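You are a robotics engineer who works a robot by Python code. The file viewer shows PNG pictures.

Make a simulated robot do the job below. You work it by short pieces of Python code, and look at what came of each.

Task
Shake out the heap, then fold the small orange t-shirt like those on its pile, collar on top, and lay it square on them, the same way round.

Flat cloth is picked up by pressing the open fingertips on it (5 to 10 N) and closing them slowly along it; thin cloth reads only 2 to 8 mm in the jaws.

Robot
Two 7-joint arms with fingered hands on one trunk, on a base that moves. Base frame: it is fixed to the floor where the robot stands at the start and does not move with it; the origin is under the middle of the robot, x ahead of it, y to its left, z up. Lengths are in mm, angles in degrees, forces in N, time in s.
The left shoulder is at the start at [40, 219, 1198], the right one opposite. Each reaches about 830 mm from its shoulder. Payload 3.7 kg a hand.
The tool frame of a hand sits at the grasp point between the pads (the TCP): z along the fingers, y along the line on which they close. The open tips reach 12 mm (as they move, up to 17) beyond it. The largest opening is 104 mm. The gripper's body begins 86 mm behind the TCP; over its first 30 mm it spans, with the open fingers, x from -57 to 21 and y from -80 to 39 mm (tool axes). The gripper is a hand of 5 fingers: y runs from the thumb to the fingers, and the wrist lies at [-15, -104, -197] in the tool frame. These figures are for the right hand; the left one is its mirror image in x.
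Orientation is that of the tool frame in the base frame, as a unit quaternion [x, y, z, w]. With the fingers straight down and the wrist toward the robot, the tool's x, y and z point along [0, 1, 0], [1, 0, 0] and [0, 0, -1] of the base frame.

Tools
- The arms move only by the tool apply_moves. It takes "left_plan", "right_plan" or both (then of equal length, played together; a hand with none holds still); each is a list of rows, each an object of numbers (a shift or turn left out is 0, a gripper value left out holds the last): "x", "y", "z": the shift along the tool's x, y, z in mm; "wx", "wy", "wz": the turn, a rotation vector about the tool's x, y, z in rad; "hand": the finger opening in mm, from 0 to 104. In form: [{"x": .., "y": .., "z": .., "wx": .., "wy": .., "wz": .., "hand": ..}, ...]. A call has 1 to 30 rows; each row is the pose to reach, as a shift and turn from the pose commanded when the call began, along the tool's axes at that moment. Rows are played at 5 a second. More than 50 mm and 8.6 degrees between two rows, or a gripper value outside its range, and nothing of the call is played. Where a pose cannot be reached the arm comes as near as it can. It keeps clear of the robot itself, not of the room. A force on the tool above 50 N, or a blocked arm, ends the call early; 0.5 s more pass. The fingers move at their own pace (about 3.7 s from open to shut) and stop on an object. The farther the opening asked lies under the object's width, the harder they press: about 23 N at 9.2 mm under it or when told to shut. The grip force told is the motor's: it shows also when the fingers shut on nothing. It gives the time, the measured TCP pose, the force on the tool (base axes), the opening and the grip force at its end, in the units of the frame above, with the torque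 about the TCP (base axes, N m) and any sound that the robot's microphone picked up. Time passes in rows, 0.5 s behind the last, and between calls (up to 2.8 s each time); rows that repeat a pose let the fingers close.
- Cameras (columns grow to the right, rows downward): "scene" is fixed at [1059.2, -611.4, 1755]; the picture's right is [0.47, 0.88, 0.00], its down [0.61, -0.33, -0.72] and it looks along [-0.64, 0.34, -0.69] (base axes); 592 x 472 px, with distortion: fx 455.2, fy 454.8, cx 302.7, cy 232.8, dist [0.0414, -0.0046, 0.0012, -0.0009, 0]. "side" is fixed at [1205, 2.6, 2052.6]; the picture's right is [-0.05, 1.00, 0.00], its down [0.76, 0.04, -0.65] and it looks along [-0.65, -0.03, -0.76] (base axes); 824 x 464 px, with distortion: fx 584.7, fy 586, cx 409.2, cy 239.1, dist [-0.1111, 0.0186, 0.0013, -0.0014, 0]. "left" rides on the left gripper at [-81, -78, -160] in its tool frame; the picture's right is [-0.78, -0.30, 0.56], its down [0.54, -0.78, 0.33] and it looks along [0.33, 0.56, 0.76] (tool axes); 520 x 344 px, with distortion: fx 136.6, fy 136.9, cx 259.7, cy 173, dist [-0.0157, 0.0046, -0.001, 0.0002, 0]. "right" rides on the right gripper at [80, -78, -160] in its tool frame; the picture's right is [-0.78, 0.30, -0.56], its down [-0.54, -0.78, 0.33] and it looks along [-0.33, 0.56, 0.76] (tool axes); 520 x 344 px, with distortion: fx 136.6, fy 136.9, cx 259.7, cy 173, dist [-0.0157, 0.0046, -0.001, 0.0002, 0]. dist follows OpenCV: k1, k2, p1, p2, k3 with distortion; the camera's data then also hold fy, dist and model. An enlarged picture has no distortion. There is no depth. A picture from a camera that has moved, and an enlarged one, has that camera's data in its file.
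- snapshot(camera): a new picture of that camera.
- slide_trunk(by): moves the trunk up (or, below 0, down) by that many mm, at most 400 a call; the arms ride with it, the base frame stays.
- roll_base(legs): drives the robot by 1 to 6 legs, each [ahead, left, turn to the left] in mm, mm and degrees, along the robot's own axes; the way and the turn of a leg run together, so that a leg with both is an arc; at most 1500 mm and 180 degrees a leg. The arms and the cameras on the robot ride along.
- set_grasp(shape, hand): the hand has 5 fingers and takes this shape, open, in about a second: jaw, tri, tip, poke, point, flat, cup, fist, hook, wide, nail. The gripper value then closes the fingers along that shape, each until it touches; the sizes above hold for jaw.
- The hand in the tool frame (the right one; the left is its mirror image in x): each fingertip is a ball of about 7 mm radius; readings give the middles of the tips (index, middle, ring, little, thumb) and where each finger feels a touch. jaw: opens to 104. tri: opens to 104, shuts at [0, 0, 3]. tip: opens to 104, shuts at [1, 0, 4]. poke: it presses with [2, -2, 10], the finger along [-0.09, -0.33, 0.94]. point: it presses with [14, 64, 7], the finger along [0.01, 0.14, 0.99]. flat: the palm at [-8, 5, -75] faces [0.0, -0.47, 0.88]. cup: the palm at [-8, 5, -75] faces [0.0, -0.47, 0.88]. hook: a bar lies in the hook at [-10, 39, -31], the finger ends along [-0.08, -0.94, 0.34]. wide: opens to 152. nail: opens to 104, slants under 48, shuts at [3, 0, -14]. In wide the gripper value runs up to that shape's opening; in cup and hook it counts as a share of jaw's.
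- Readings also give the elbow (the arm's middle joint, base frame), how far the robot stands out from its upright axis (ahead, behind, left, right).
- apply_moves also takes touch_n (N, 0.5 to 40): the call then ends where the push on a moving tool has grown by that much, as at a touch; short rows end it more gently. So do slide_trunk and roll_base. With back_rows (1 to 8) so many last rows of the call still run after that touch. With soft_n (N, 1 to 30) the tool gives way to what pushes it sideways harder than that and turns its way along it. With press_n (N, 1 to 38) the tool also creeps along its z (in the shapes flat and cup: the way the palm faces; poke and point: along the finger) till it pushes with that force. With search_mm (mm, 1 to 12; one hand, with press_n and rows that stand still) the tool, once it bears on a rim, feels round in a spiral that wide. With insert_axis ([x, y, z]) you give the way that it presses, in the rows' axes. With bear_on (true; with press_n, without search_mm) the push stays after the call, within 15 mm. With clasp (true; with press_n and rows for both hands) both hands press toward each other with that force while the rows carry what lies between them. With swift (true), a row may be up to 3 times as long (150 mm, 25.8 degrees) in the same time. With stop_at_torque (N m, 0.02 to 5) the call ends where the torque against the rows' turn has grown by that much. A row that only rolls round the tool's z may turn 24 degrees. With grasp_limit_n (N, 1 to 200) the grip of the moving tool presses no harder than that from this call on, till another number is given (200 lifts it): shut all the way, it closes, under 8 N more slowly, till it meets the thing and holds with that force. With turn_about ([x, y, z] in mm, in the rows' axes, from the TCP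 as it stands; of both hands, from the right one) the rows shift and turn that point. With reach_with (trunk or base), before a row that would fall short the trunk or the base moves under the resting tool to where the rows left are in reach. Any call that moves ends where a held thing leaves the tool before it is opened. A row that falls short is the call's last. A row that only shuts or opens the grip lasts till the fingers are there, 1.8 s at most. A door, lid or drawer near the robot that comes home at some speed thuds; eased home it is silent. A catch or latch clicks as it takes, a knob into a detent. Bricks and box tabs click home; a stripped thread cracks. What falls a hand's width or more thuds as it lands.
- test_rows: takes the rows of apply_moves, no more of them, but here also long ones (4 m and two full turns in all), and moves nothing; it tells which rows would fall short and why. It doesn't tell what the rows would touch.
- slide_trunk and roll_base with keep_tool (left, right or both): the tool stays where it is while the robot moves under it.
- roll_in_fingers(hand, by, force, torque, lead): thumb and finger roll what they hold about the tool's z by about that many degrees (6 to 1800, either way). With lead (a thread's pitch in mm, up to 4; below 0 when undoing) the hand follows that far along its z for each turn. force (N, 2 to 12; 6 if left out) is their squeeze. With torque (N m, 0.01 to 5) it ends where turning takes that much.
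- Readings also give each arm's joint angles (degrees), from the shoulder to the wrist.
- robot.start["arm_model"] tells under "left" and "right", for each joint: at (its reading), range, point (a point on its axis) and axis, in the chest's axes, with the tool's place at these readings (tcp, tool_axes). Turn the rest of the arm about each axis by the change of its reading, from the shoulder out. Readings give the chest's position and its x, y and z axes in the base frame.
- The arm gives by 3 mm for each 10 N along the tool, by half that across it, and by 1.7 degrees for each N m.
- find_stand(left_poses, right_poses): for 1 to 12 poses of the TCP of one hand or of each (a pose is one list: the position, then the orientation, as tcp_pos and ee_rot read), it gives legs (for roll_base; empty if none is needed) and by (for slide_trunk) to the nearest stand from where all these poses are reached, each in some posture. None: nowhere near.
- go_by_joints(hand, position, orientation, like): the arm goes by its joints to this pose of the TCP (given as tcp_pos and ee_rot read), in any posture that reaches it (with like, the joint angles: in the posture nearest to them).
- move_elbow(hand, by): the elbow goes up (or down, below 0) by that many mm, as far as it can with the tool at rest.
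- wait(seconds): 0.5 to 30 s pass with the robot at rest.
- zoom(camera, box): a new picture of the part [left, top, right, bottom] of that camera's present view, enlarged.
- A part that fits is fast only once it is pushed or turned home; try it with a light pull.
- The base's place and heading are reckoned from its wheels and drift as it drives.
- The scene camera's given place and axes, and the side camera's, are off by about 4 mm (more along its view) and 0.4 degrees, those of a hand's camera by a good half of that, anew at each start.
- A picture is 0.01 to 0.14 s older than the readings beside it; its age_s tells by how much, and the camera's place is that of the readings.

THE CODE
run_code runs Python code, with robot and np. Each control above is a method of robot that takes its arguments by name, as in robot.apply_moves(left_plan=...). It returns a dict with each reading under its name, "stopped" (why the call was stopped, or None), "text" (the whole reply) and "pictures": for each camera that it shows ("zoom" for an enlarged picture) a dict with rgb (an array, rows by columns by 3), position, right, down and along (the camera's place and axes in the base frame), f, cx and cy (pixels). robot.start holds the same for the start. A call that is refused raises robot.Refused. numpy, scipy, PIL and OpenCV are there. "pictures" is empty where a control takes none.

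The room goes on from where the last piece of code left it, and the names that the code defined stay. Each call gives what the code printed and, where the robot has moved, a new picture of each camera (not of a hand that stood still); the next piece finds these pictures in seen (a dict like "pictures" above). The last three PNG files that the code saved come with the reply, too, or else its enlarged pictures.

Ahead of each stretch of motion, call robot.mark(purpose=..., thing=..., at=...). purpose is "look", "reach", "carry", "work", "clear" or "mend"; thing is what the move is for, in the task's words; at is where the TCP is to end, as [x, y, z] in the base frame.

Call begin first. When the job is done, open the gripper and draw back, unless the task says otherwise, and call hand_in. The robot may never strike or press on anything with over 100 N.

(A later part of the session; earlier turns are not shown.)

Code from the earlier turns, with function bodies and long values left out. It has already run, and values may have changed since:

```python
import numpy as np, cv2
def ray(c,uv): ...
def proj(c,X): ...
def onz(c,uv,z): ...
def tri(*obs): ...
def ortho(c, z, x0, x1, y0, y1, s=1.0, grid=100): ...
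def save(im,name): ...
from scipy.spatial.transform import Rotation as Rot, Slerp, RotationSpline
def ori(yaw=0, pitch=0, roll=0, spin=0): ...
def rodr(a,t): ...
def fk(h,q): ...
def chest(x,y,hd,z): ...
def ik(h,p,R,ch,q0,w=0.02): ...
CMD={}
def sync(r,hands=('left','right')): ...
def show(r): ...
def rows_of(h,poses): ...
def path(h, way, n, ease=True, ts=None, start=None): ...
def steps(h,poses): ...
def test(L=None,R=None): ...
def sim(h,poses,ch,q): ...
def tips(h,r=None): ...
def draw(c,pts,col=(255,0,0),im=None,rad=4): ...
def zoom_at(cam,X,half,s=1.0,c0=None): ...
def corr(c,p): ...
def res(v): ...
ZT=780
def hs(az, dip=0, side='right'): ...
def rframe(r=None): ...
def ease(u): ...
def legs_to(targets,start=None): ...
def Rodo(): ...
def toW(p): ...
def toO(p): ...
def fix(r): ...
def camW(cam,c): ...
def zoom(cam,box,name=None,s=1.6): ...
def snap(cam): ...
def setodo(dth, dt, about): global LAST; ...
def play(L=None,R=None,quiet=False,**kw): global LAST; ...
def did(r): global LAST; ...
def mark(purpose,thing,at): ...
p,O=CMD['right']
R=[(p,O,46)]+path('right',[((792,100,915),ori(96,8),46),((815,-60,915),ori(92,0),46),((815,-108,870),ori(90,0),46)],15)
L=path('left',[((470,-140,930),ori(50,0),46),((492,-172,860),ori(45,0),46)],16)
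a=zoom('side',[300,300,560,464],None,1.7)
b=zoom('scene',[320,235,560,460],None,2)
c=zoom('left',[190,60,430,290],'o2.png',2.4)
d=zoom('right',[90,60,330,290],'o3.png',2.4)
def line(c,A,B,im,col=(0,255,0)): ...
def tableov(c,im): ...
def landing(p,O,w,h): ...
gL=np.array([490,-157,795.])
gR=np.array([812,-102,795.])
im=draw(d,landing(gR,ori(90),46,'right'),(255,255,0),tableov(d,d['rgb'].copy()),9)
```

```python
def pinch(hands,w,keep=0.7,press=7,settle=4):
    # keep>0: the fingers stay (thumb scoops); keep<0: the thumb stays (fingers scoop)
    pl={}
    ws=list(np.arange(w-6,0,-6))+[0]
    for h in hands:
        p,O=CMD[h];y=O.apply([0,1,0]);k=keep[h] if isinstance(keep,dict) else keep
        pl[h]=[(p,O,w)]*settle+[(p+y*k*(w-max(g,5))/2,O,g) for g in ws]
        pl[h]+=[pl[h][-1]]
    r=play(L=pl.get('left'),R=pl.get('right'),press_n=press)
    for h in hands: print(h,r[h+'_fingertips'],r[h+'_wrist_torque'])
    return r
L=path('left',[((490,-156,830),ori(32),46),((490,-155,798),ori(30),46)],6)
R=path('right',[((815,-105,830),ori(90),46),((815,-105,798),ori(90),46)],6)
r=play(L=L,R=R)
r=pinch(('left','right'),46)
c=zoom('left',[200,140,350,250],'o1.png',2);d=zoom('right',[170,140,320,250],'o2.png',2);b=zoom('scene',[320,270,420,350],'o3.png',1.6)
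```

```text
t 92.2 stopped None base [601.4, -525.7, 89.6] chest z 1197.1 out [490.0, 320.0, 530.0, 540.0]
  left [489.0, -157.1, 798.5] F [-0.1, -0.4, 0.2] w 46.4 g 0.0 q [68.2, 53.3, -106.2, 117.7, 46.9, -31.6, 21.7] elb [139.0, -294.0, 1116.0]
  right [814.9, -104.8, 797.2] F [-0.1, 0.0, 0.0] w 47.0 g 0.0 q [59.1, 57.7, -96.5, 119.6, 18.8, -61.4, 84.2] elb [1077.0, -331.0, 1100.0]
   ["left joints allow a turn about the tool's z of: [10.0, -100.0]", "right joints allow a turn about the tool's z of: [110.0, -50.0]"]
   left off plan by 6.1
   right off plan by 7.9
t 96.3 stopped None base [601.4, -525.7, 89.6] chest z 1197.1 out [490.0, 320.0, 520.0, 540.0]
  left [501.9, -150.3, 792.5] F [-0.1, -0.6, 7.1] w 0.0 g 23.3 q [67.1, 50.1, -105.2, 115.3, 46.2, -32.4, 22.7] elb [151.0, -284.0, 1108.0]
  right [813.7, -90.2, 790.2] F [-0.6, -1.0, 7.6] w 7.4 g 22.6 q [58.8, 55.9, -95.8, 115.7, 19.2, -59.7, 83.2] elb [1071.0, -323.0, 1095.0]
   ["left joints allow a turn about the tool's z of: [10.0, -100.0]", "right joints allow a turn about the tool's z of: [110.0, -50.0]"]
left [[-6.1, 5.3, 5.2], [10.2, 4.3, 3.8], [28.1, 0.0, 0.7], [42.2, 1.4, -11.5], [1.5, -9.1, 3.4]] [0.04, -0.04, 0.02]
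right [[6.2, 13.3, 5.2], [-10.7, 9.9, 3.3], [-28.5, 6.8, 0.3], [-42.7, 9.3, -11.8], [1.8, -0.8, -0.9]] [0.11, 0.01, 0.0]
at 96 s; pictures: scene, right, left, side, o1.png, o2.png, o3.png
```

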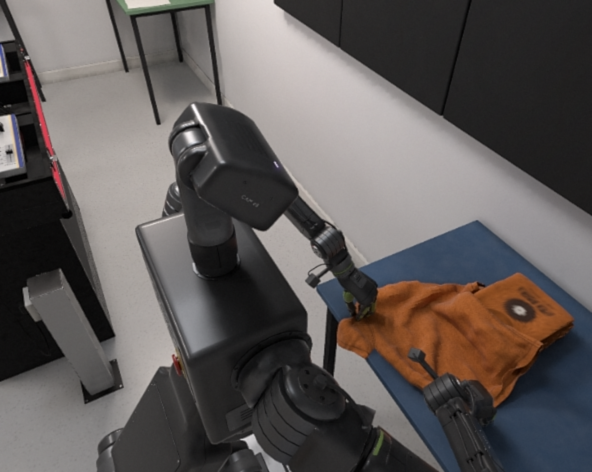

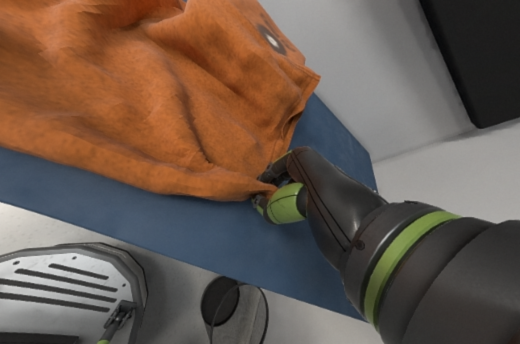

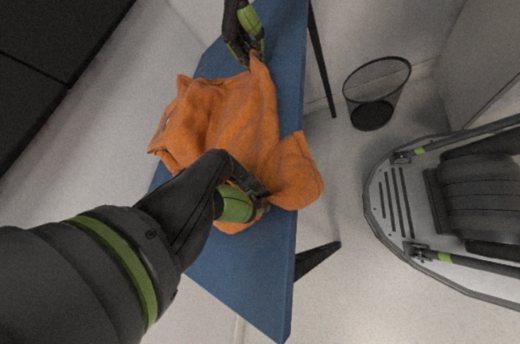

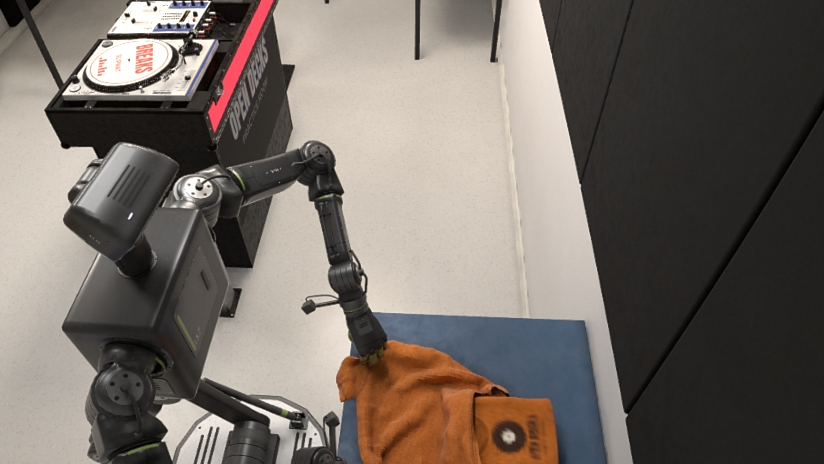

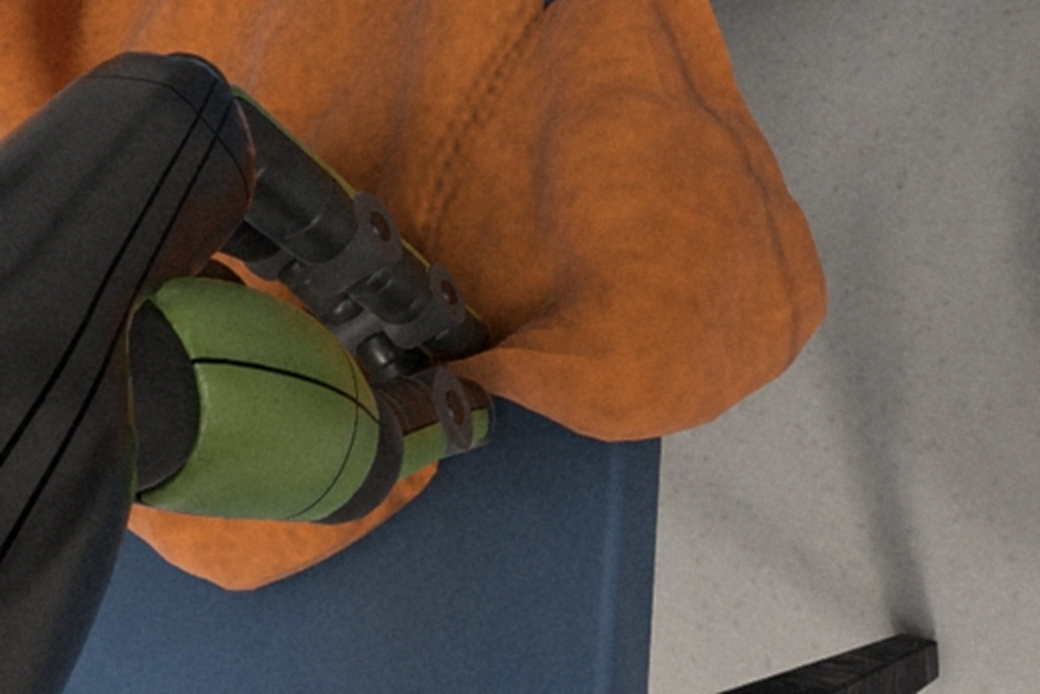

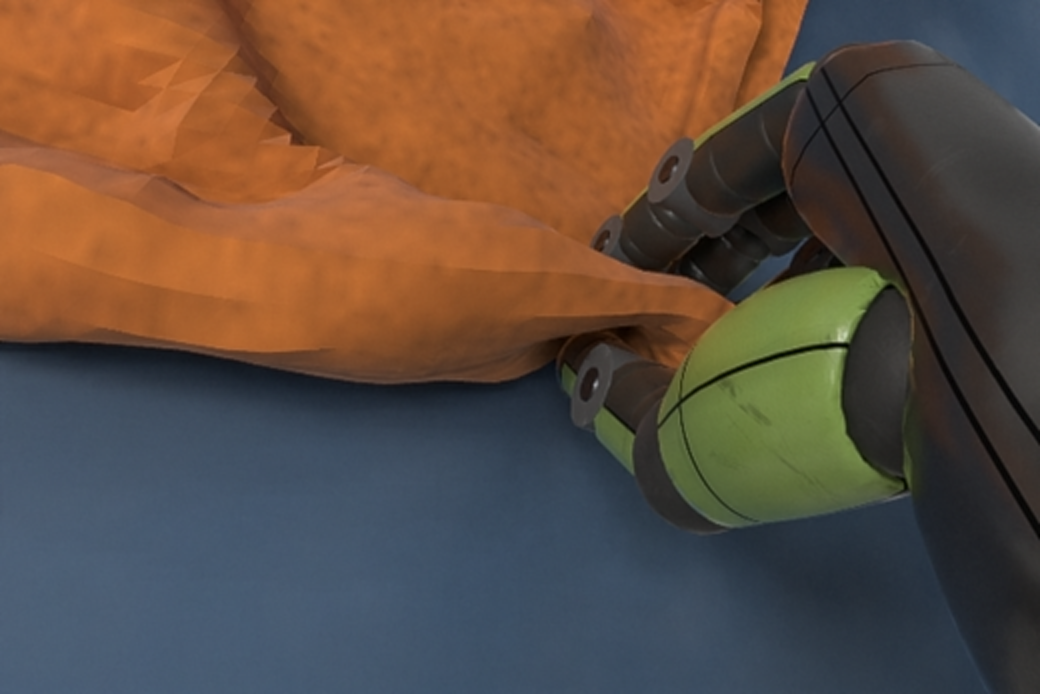

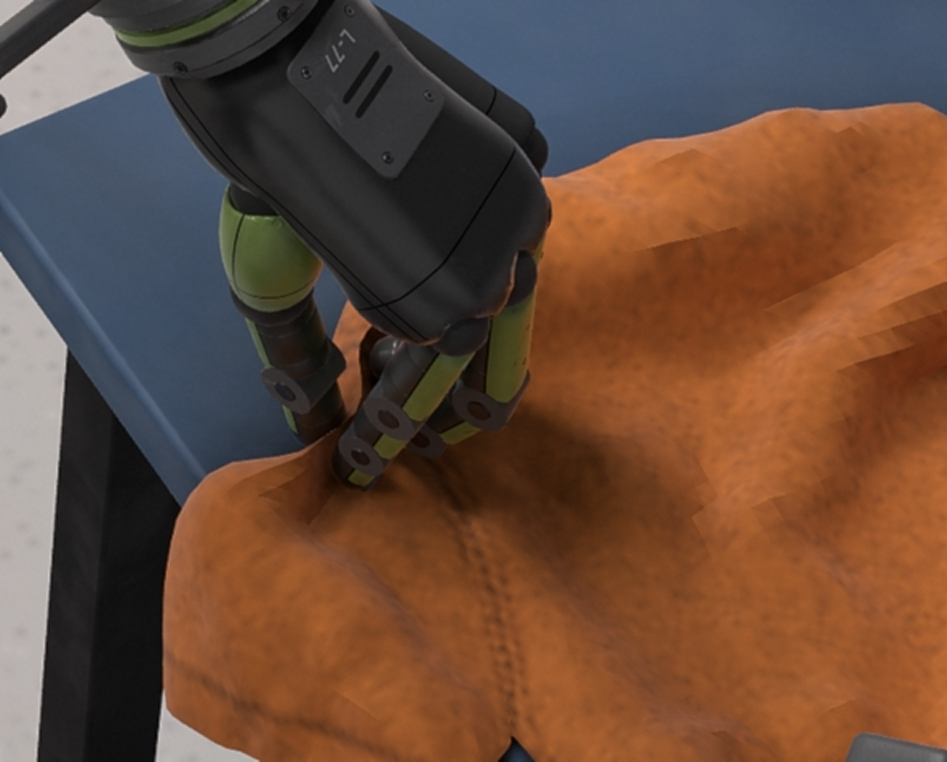

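```python
mark('work','shake out the small orange t-shirt from its near side',[790,120,1150])
pL,OL=CMD['left'];pR,OR=CMD['right']
L=path('left',[(pL+[0,12,60],ori(35,5),0)],6);R=path('right',[(pR+[0,0,60],ori(90,5),0)],6)
r=play(L=L,R=R)
c=zoom('left',[200,140,350,250],'o1.png',2);d=zoom('right',[170,140,320,250],'o2.png',2);b=zoom('scene',[320,260,440,356],'o3.png',1.6)
```

```text
t 98.0 stopped None base [601.4, -525.7, 89.6] chest z 1197.1 out [480.0, 320.0, 540.0, 550.0]
  left [501.0, -138.0, 848.6] F [-0.1, -0.2, -0.3] w 0.0 g 23.2 q [68.7, 55.2, -99.2, 122.5, 44.9, -35.9, 29.3] elb [133.0, -299.0, 1123.0]
  right [815.1, -90.9, 847.0] F [-0.2, 0.1, -0.3] w 4.8 g 23.3 q [61.7, 59.9, -92.3, 124.8, 19.9, -66.0, 82.6] elb [1084.0, -334.0, 1113.0]
   ["left joints allow a turn about the tool's z of: [10.0, -90.0]", "right joints allow a turn about the tool's z of: [100.0, -50.0]"]
at 99 s; pictures: scene, right, left, side, o1.png, o2.png, o3.png
```

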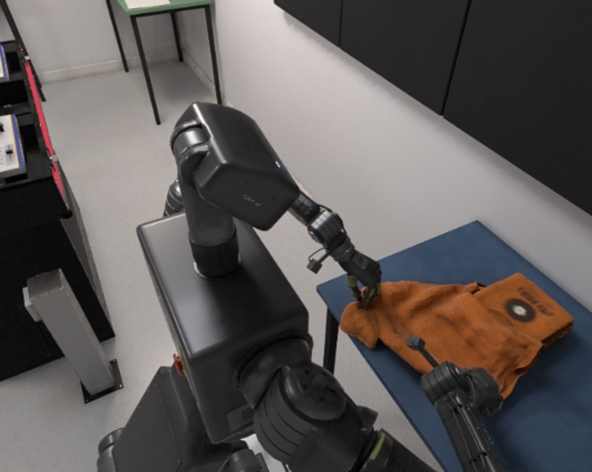

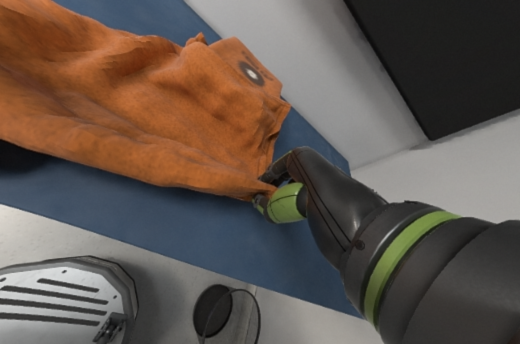

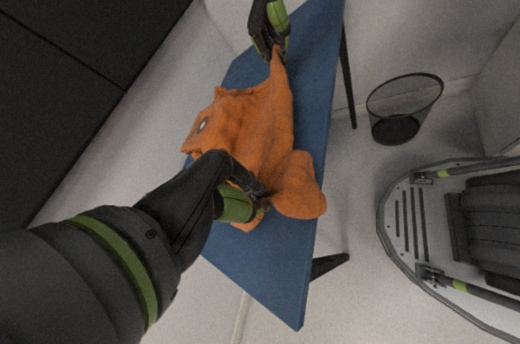

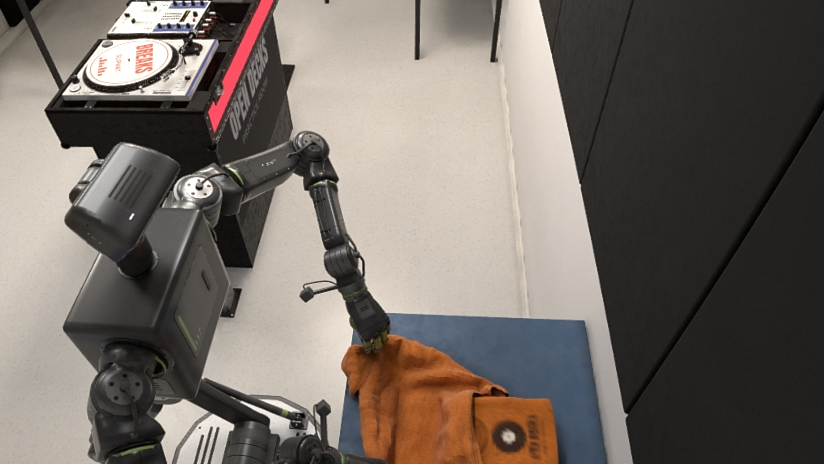

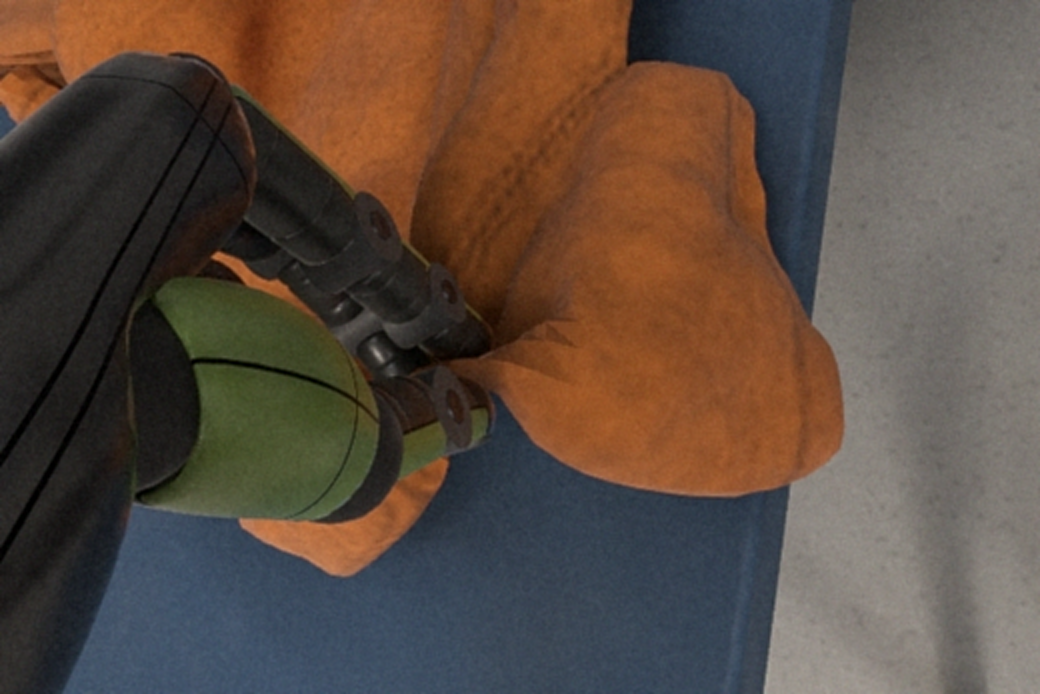

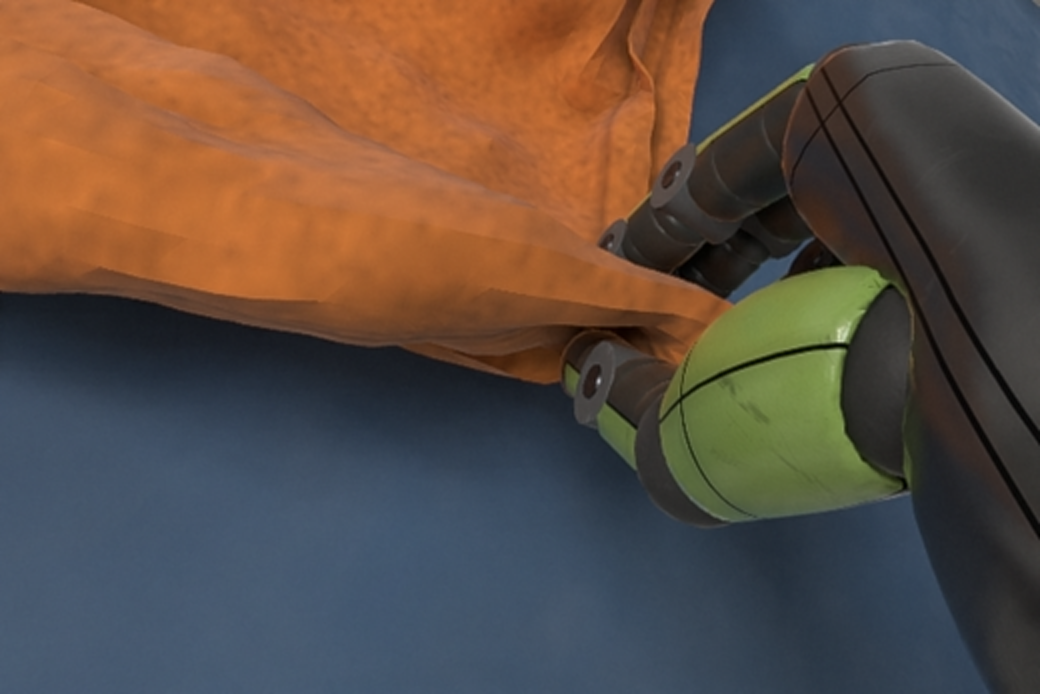

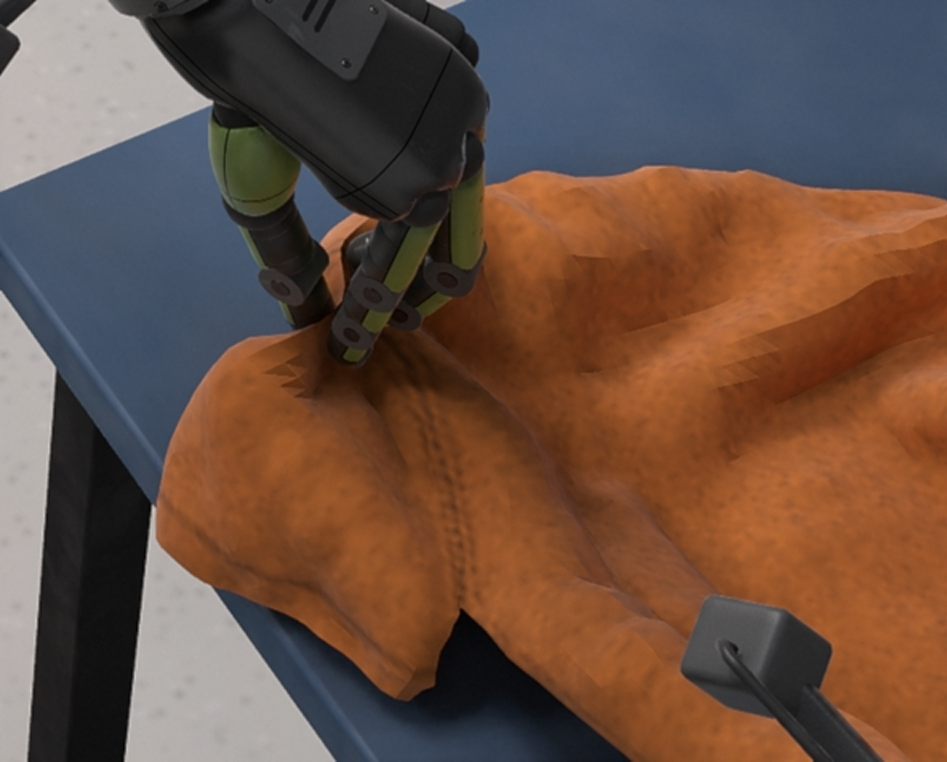

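```python
def plane_ori(phi,beta):
    ph=np.radians(phi);be=np.radians(beta)
    d=np.array([0,np.cos(ph),-np.sin(ph)]);n=np.array([0,np.sin(ph),np.cos(ph)])
    z=np.cos(be)*np.array([1.,0,0])+np.sin(be)*d
    return Rot.from_matrix(np.array([np.cross(n,z),n,z]).T)
L=path('left',[((490,-50,1000),plane_ori(70,60),0),((470,120,1175),plane_ori(68,48),0)],16)
R=path('right',[((808,-30,990),plane_ori(72,90),0),((790,120,1150),plane_ori(60,90),0)],16)
print([round(np.linalg.norm(l[0]-r_[0])) for l,r_ in zip(L,R)])
test(L=L,R=R)
r=play(L=L,R=R)
a=zoom('side',[400,200,640,464],'o1.png',2.2);b=zoom('scene',[390,150,592,390],'o2.png',2);d=zoom('right',[0,60,300,344],'o3.png',2.4)
```

```text
[316, 317, 318, 319, 320, 321, 321, 321, 321, 321, 320, 319, 319, 319, 320, 321]
steps L (np.float64(40.4), np.float64(7.9))
steps R (np.float64(28.9), np.float64(2.4))
every row is in reach
left fingertips at the last pose, as now bent (base frame): [[504.0, 112.0, 1172.0], [491.0, 115.0, 1162.0], [476.0, 115.0, 1152.0], [456.0, 117.0, 1152.0], [498.0, 101.0, 1163.0]]
right fingertips at the last pose, as now bent (base frame): [[813.0, 115.0, 1147.0], [829.0, 110.0, 1147.0], [846.0, 105.0, 1147.0], [861.0, 100.0, 1159.0], [817.0, 100.0, 1144.0]]
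   left off plan by 7.2
t 103.6 stopped None base [601.4, -525.7, 89.6] chest z 1196.9 out [690.0, 320.0, 520.0, 500.0]
  left [468.5, 122.4, 1168.4] F [0.6, -0.2, -0.3] w 0.0 g 22.7 q [82.4, 47.8, -67.2, 89.5, 74.8, -36.7, 50.9] elb [160.0, -257.0, 1175.0]
  right [790.7, 121.2, 1144.4] F [-0.4, 1.0, -0.6] w 4.8 g 23.1 q [90.4, 44.6, -77.8, 100.4, 35.5, -65.3, 62.9] elb [1030.0, -249.0, 1203.0]
   ["left joints allow a turn about the tool's z of: [10.0, -130.0]", "right joints allow a turn about the tool's z of: [150.0, -140.0]"]
at 105 s; pictures: scene, right, left, side, o1.png, o2.png, o3.png
```

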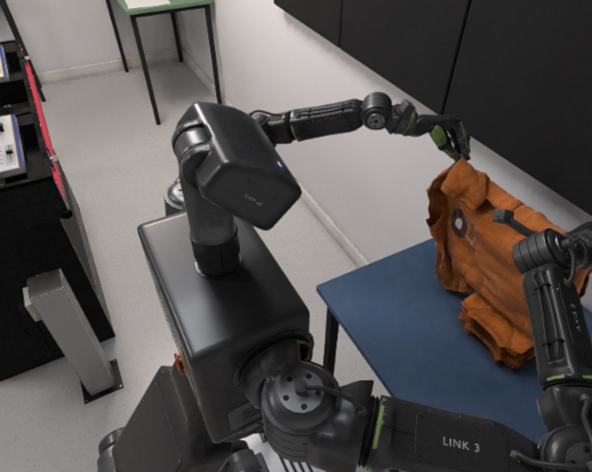

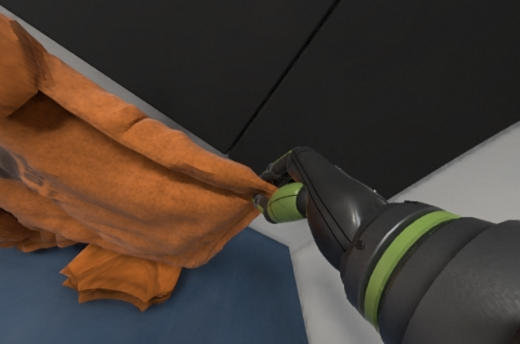

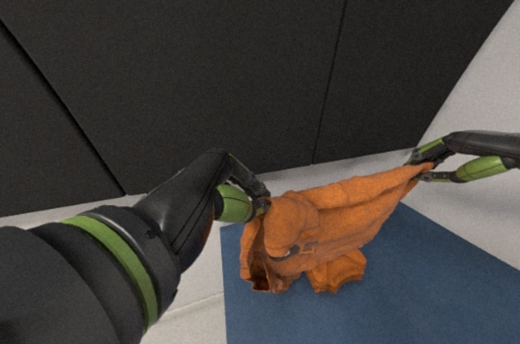

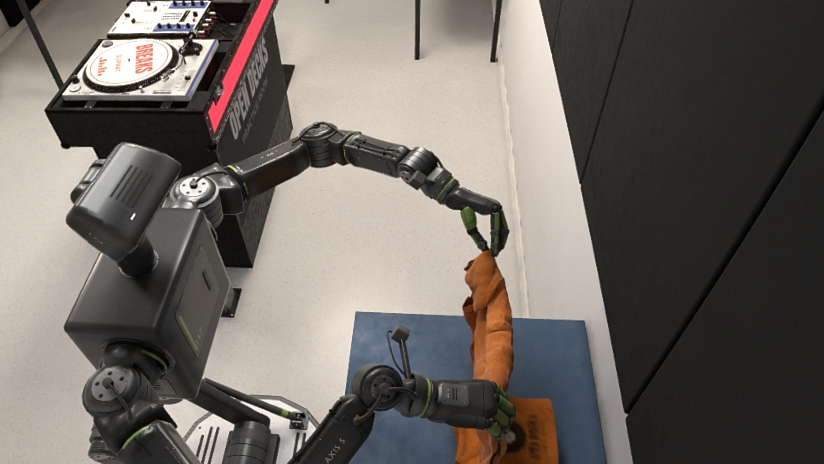

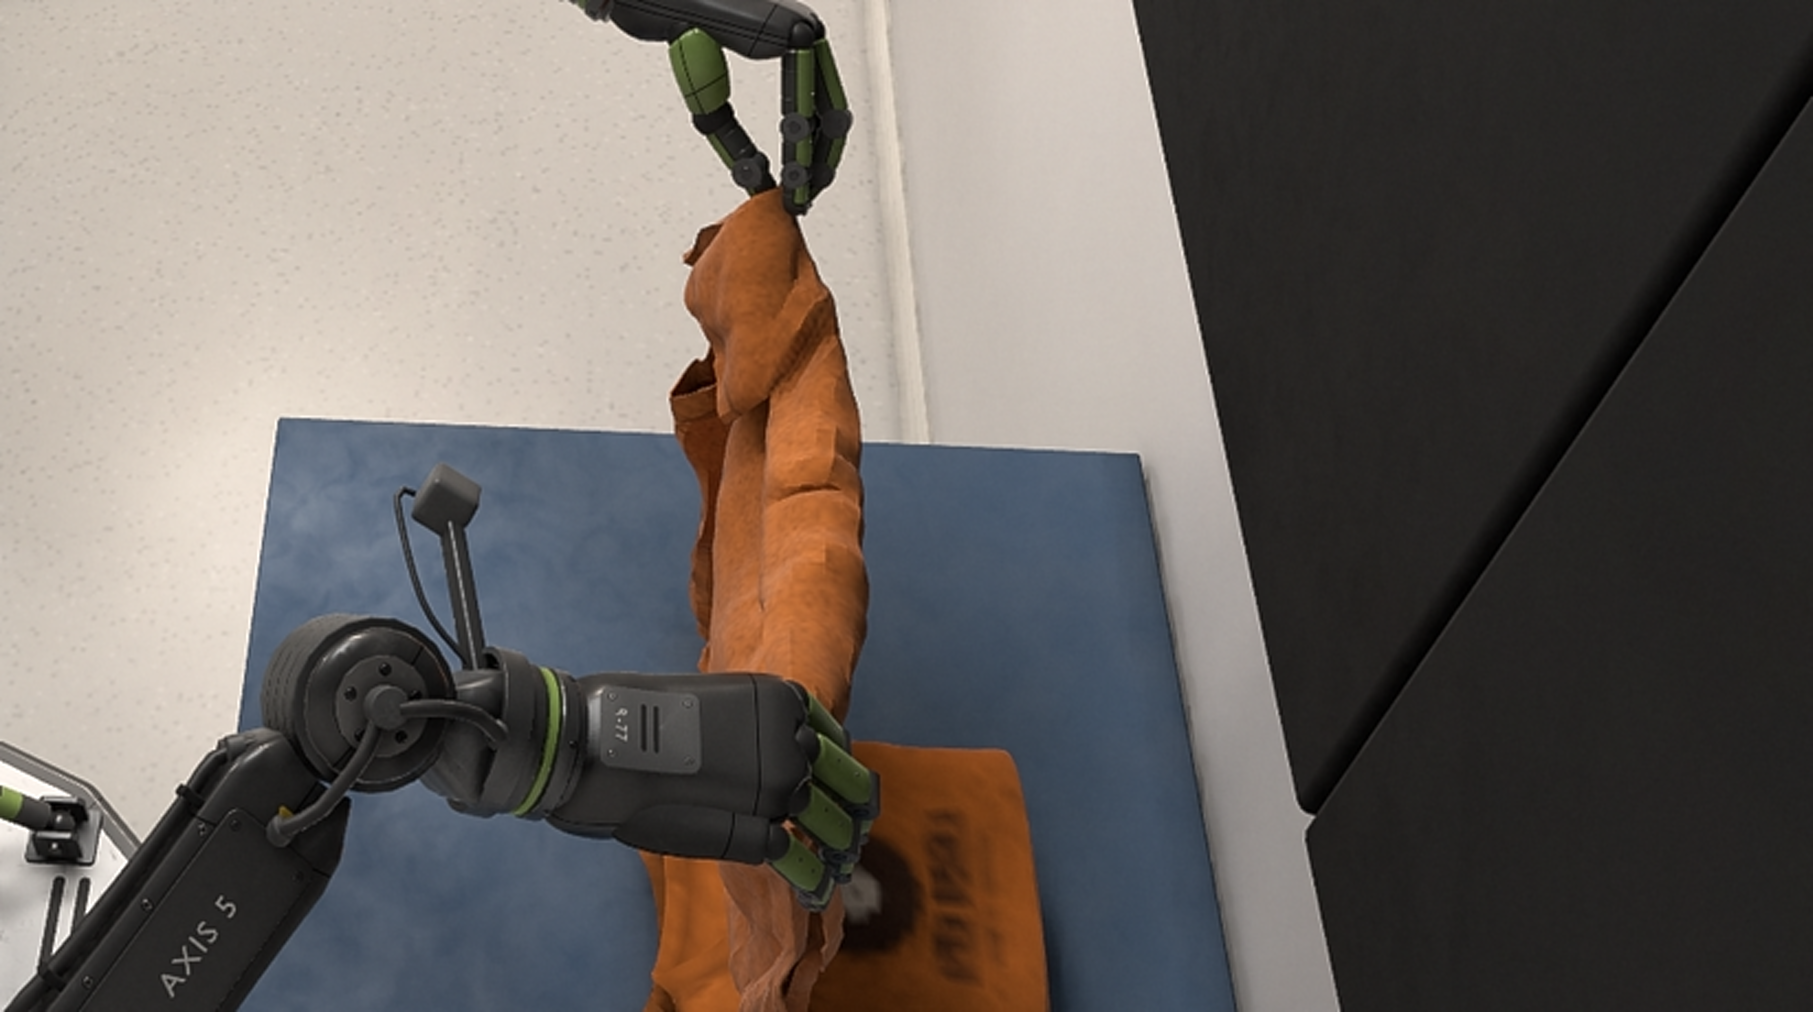

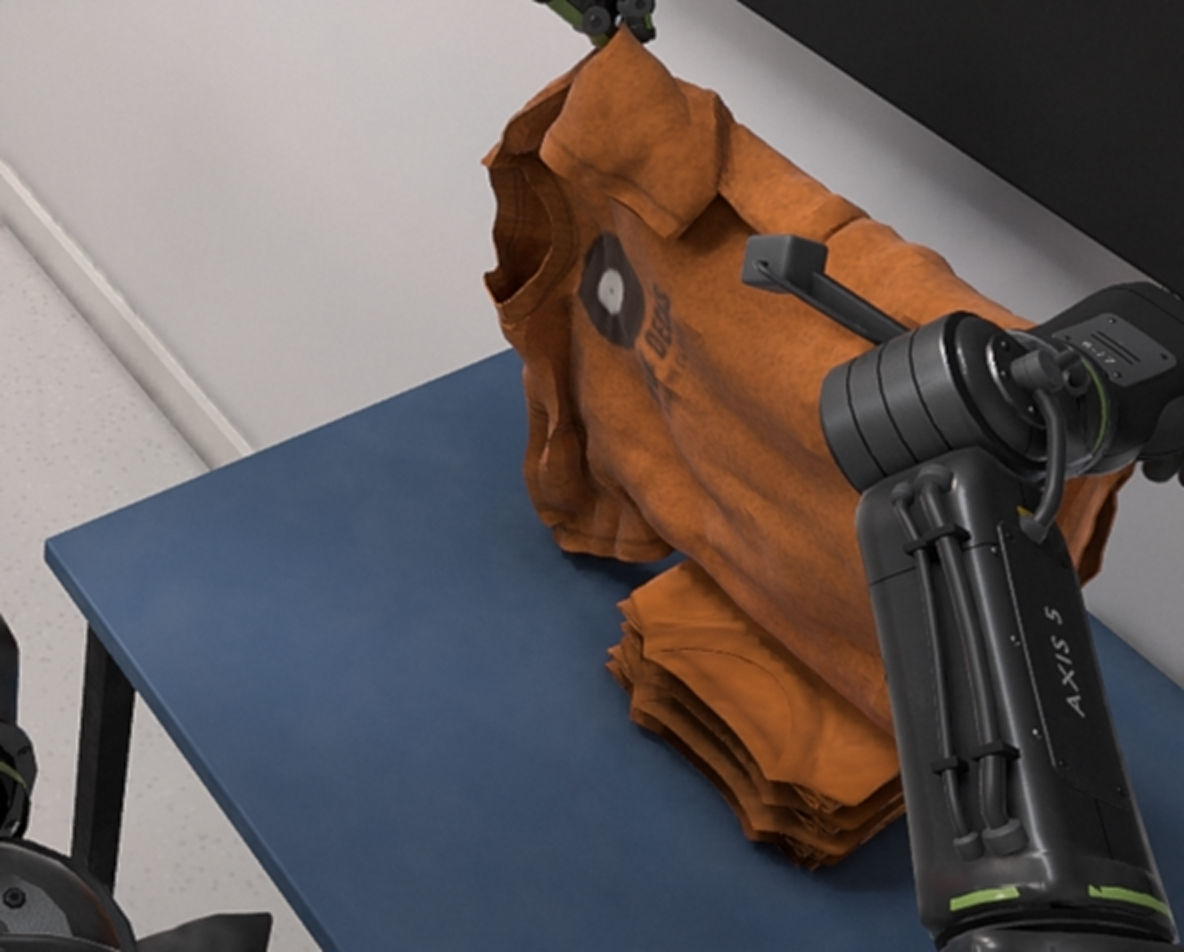

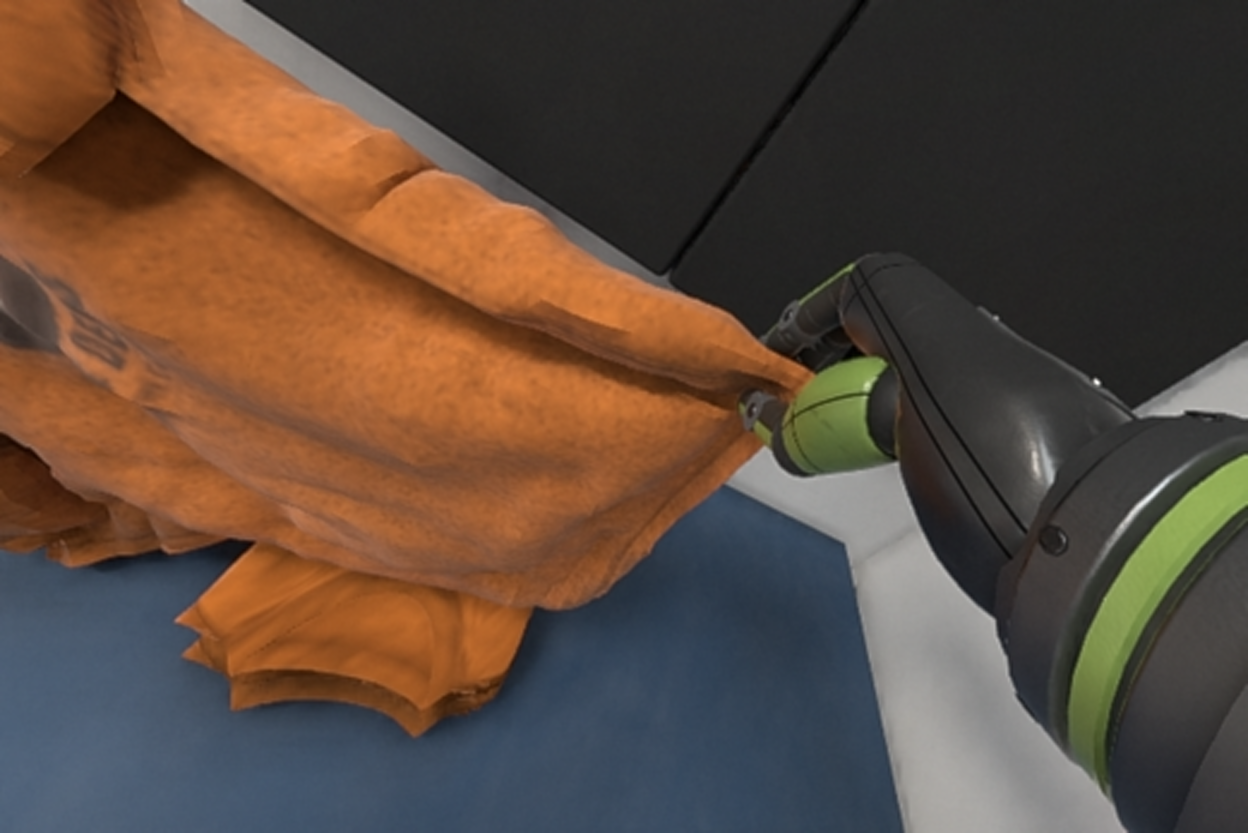

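```python
c=zoom('left',[220,170,380,310],'o1.png',2.4);b2=zoom('scene',[410,150,510,300],'o2.png',2)
print('collar low tip',tri((b,(487,278)),(a,(672,397))),'collar up tip',tri((b,(484,161)),(a,(685,258))))
print('near cuff',tri((b,(672,238)),(a,(725,418))),'far cuff',tri((b,(563,550)),(d,(65,567))),tri((b,(678,550)),(d,(165,552))))
print('armpit near',tri((b,(720,195)),(d,(117,92))))
```

```text
collar low tip (array([461.1,  69.3, 991.1]), [[6.2, 10.9], [-0.9, -13.5]]) collar up tip (array([ 426.1,   72.5, 1066.7]), [[0.3, 0.8], [-0.0, -0.9]])
near cuff (array([ 557. ,   90.2, 1098.3]), [[-0.9, -1.2], [0.1, 1.5]]) far cuff (array([543.3, 111.4, 798.1]), [[2.1, 1.8], [-5.4, -0.1]]) (array([611.7, 102.9, 888.4]), [[-17.3, -11.1], [36.4, 0.1]])
armpit near (array([ 558.2,  119.1, 1119.5]), [[1.9, -1.9], [-4.9, 3.0]])
at 107 s; pictures: o1.png, o2.png
```

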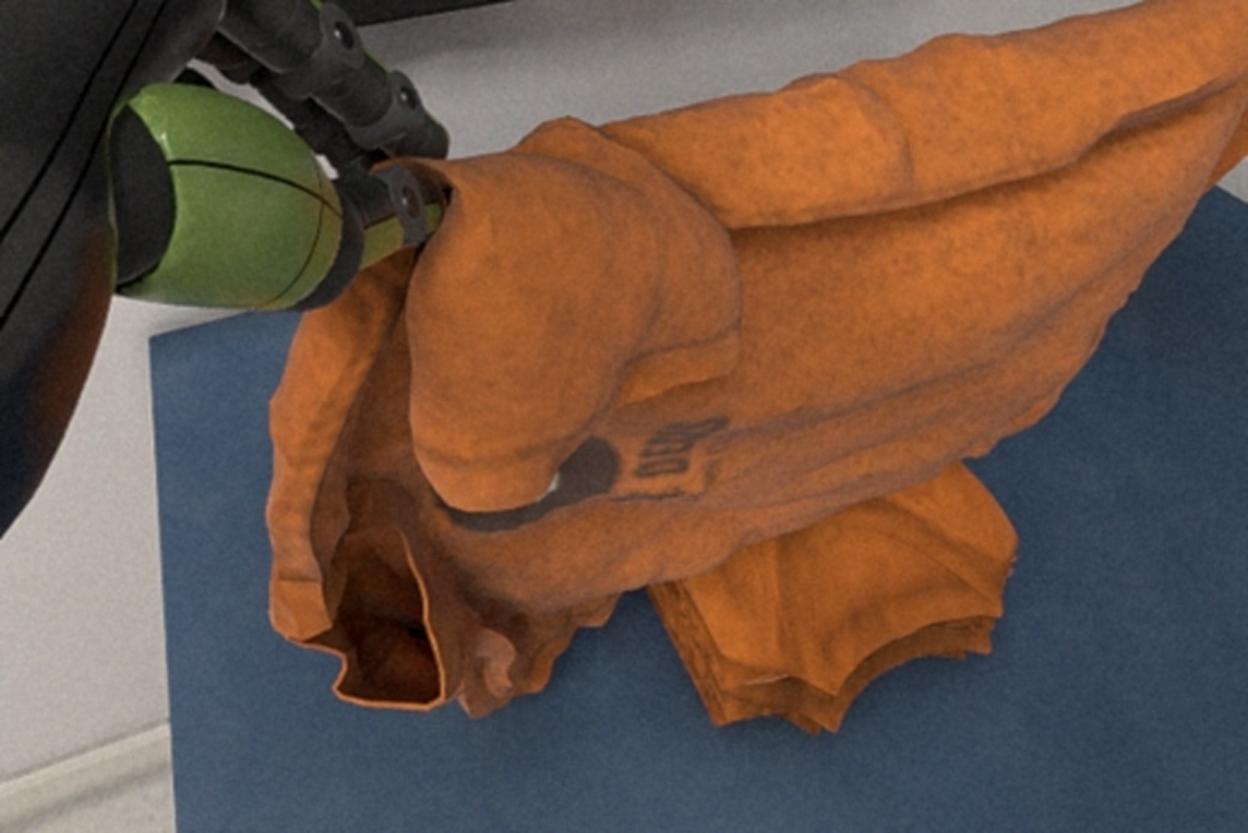

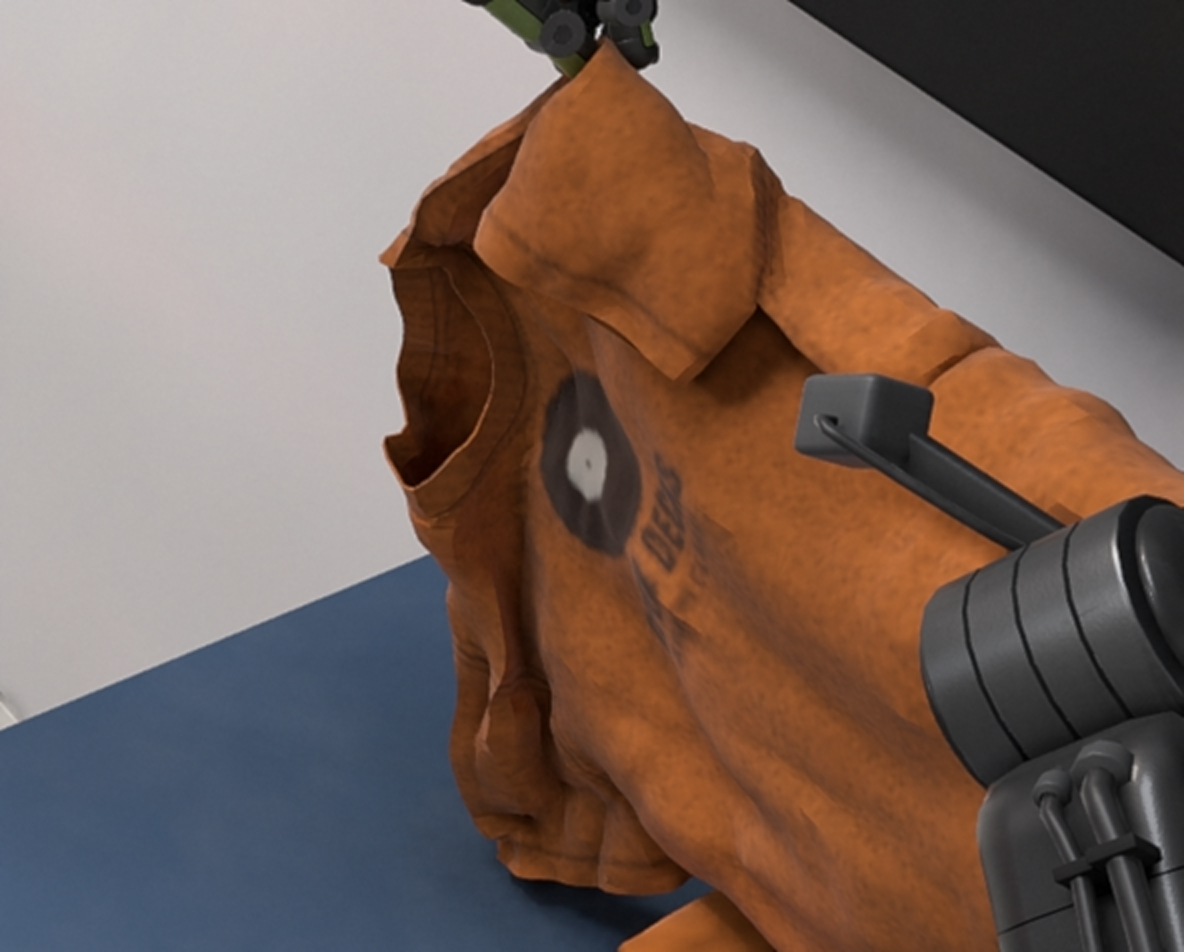

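```python
mark('work','shake out the small orange t-shirt from its near side',[745,205,1265])
pl=np.array([440,205,1180.]);pr=np.array([746,205,1270.])
OL=plane_ori(75,55);OR=Rot.from_euler('y',-12,degrees=True)*plane_ori(55,90)
L=path('left',[(pl,OL,0)],7);R=path('right',[(pr,OR,0)],7)
for dz in (35,35,-5,-5,35,35,-5,-5,0):
    L.append((pl+[0,0,dz],OL,0));R.append((pr+[0,0,dz],OR,0))
test(L=L,R=R)
r=play(L=L,R=R)
a=zoom('side',[420,200,660,464],'o1.png',1.6);b=zoom('scene',[420,120,592,360],'o2.png',2);c=zoom('left',[200,160,400,320],'o3.png',2.4)
```

```text
steps L (np.float64(40.0), np.float64(1.7))
steps R (np.float64(40.0), np.float64(2.4))
every row is in reach
left fingertips at the last pose, as now bent (base frame): [[477.0, 196.0, 1182.0], [463.0, 198.0, 1174.0], [446.0, 195.0, 1166.0], [427.0, 196.0, 1168.0], [469.0, 184.0, 1175.0]]
right fingertips at the last pose, as now bent (base frame): [[770.0, 201.0, 1266.0], [786.0, 197.0, 1269.0], [802.0, 191.0, 1273.0], [814.0, 186.0, 1287.0], [774.0, 187.0, 1264.0]]
   right off plan by 6.2
t 110.8 stopped None base [601.4, -525.7, 89.6] chest z 1200.1 out [770.0, 320.0, 450.0, 400.0]
  left [440.2, 204.0, 1182.1] F [-0.2, -0.1, -0.5] w 0.0 g 22.9 q [89.9, 32.4, -65.6, 57.1, 85.9, -49.0, 28.4] elb [228.0, -205.0, 1209.0]
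  right [746.7, 207.1, 1264.2] F [-0.1, 1.2, -0.7] w 4.8 g 23.2 q [102.5, 23.4, -78.0, 69.2, 38.0, -63.1, 43.3] elb [929.0, -197.0, 1269.0]
   ["left joints allow a turn about the tool's z of: [40.0, -70.0]", "right joints allow a turn about the tool's z of: [70.0, -70.0]"]
at 111 s; pictures: scene, right, left, side, o1.png, o2.png, o3.png
```

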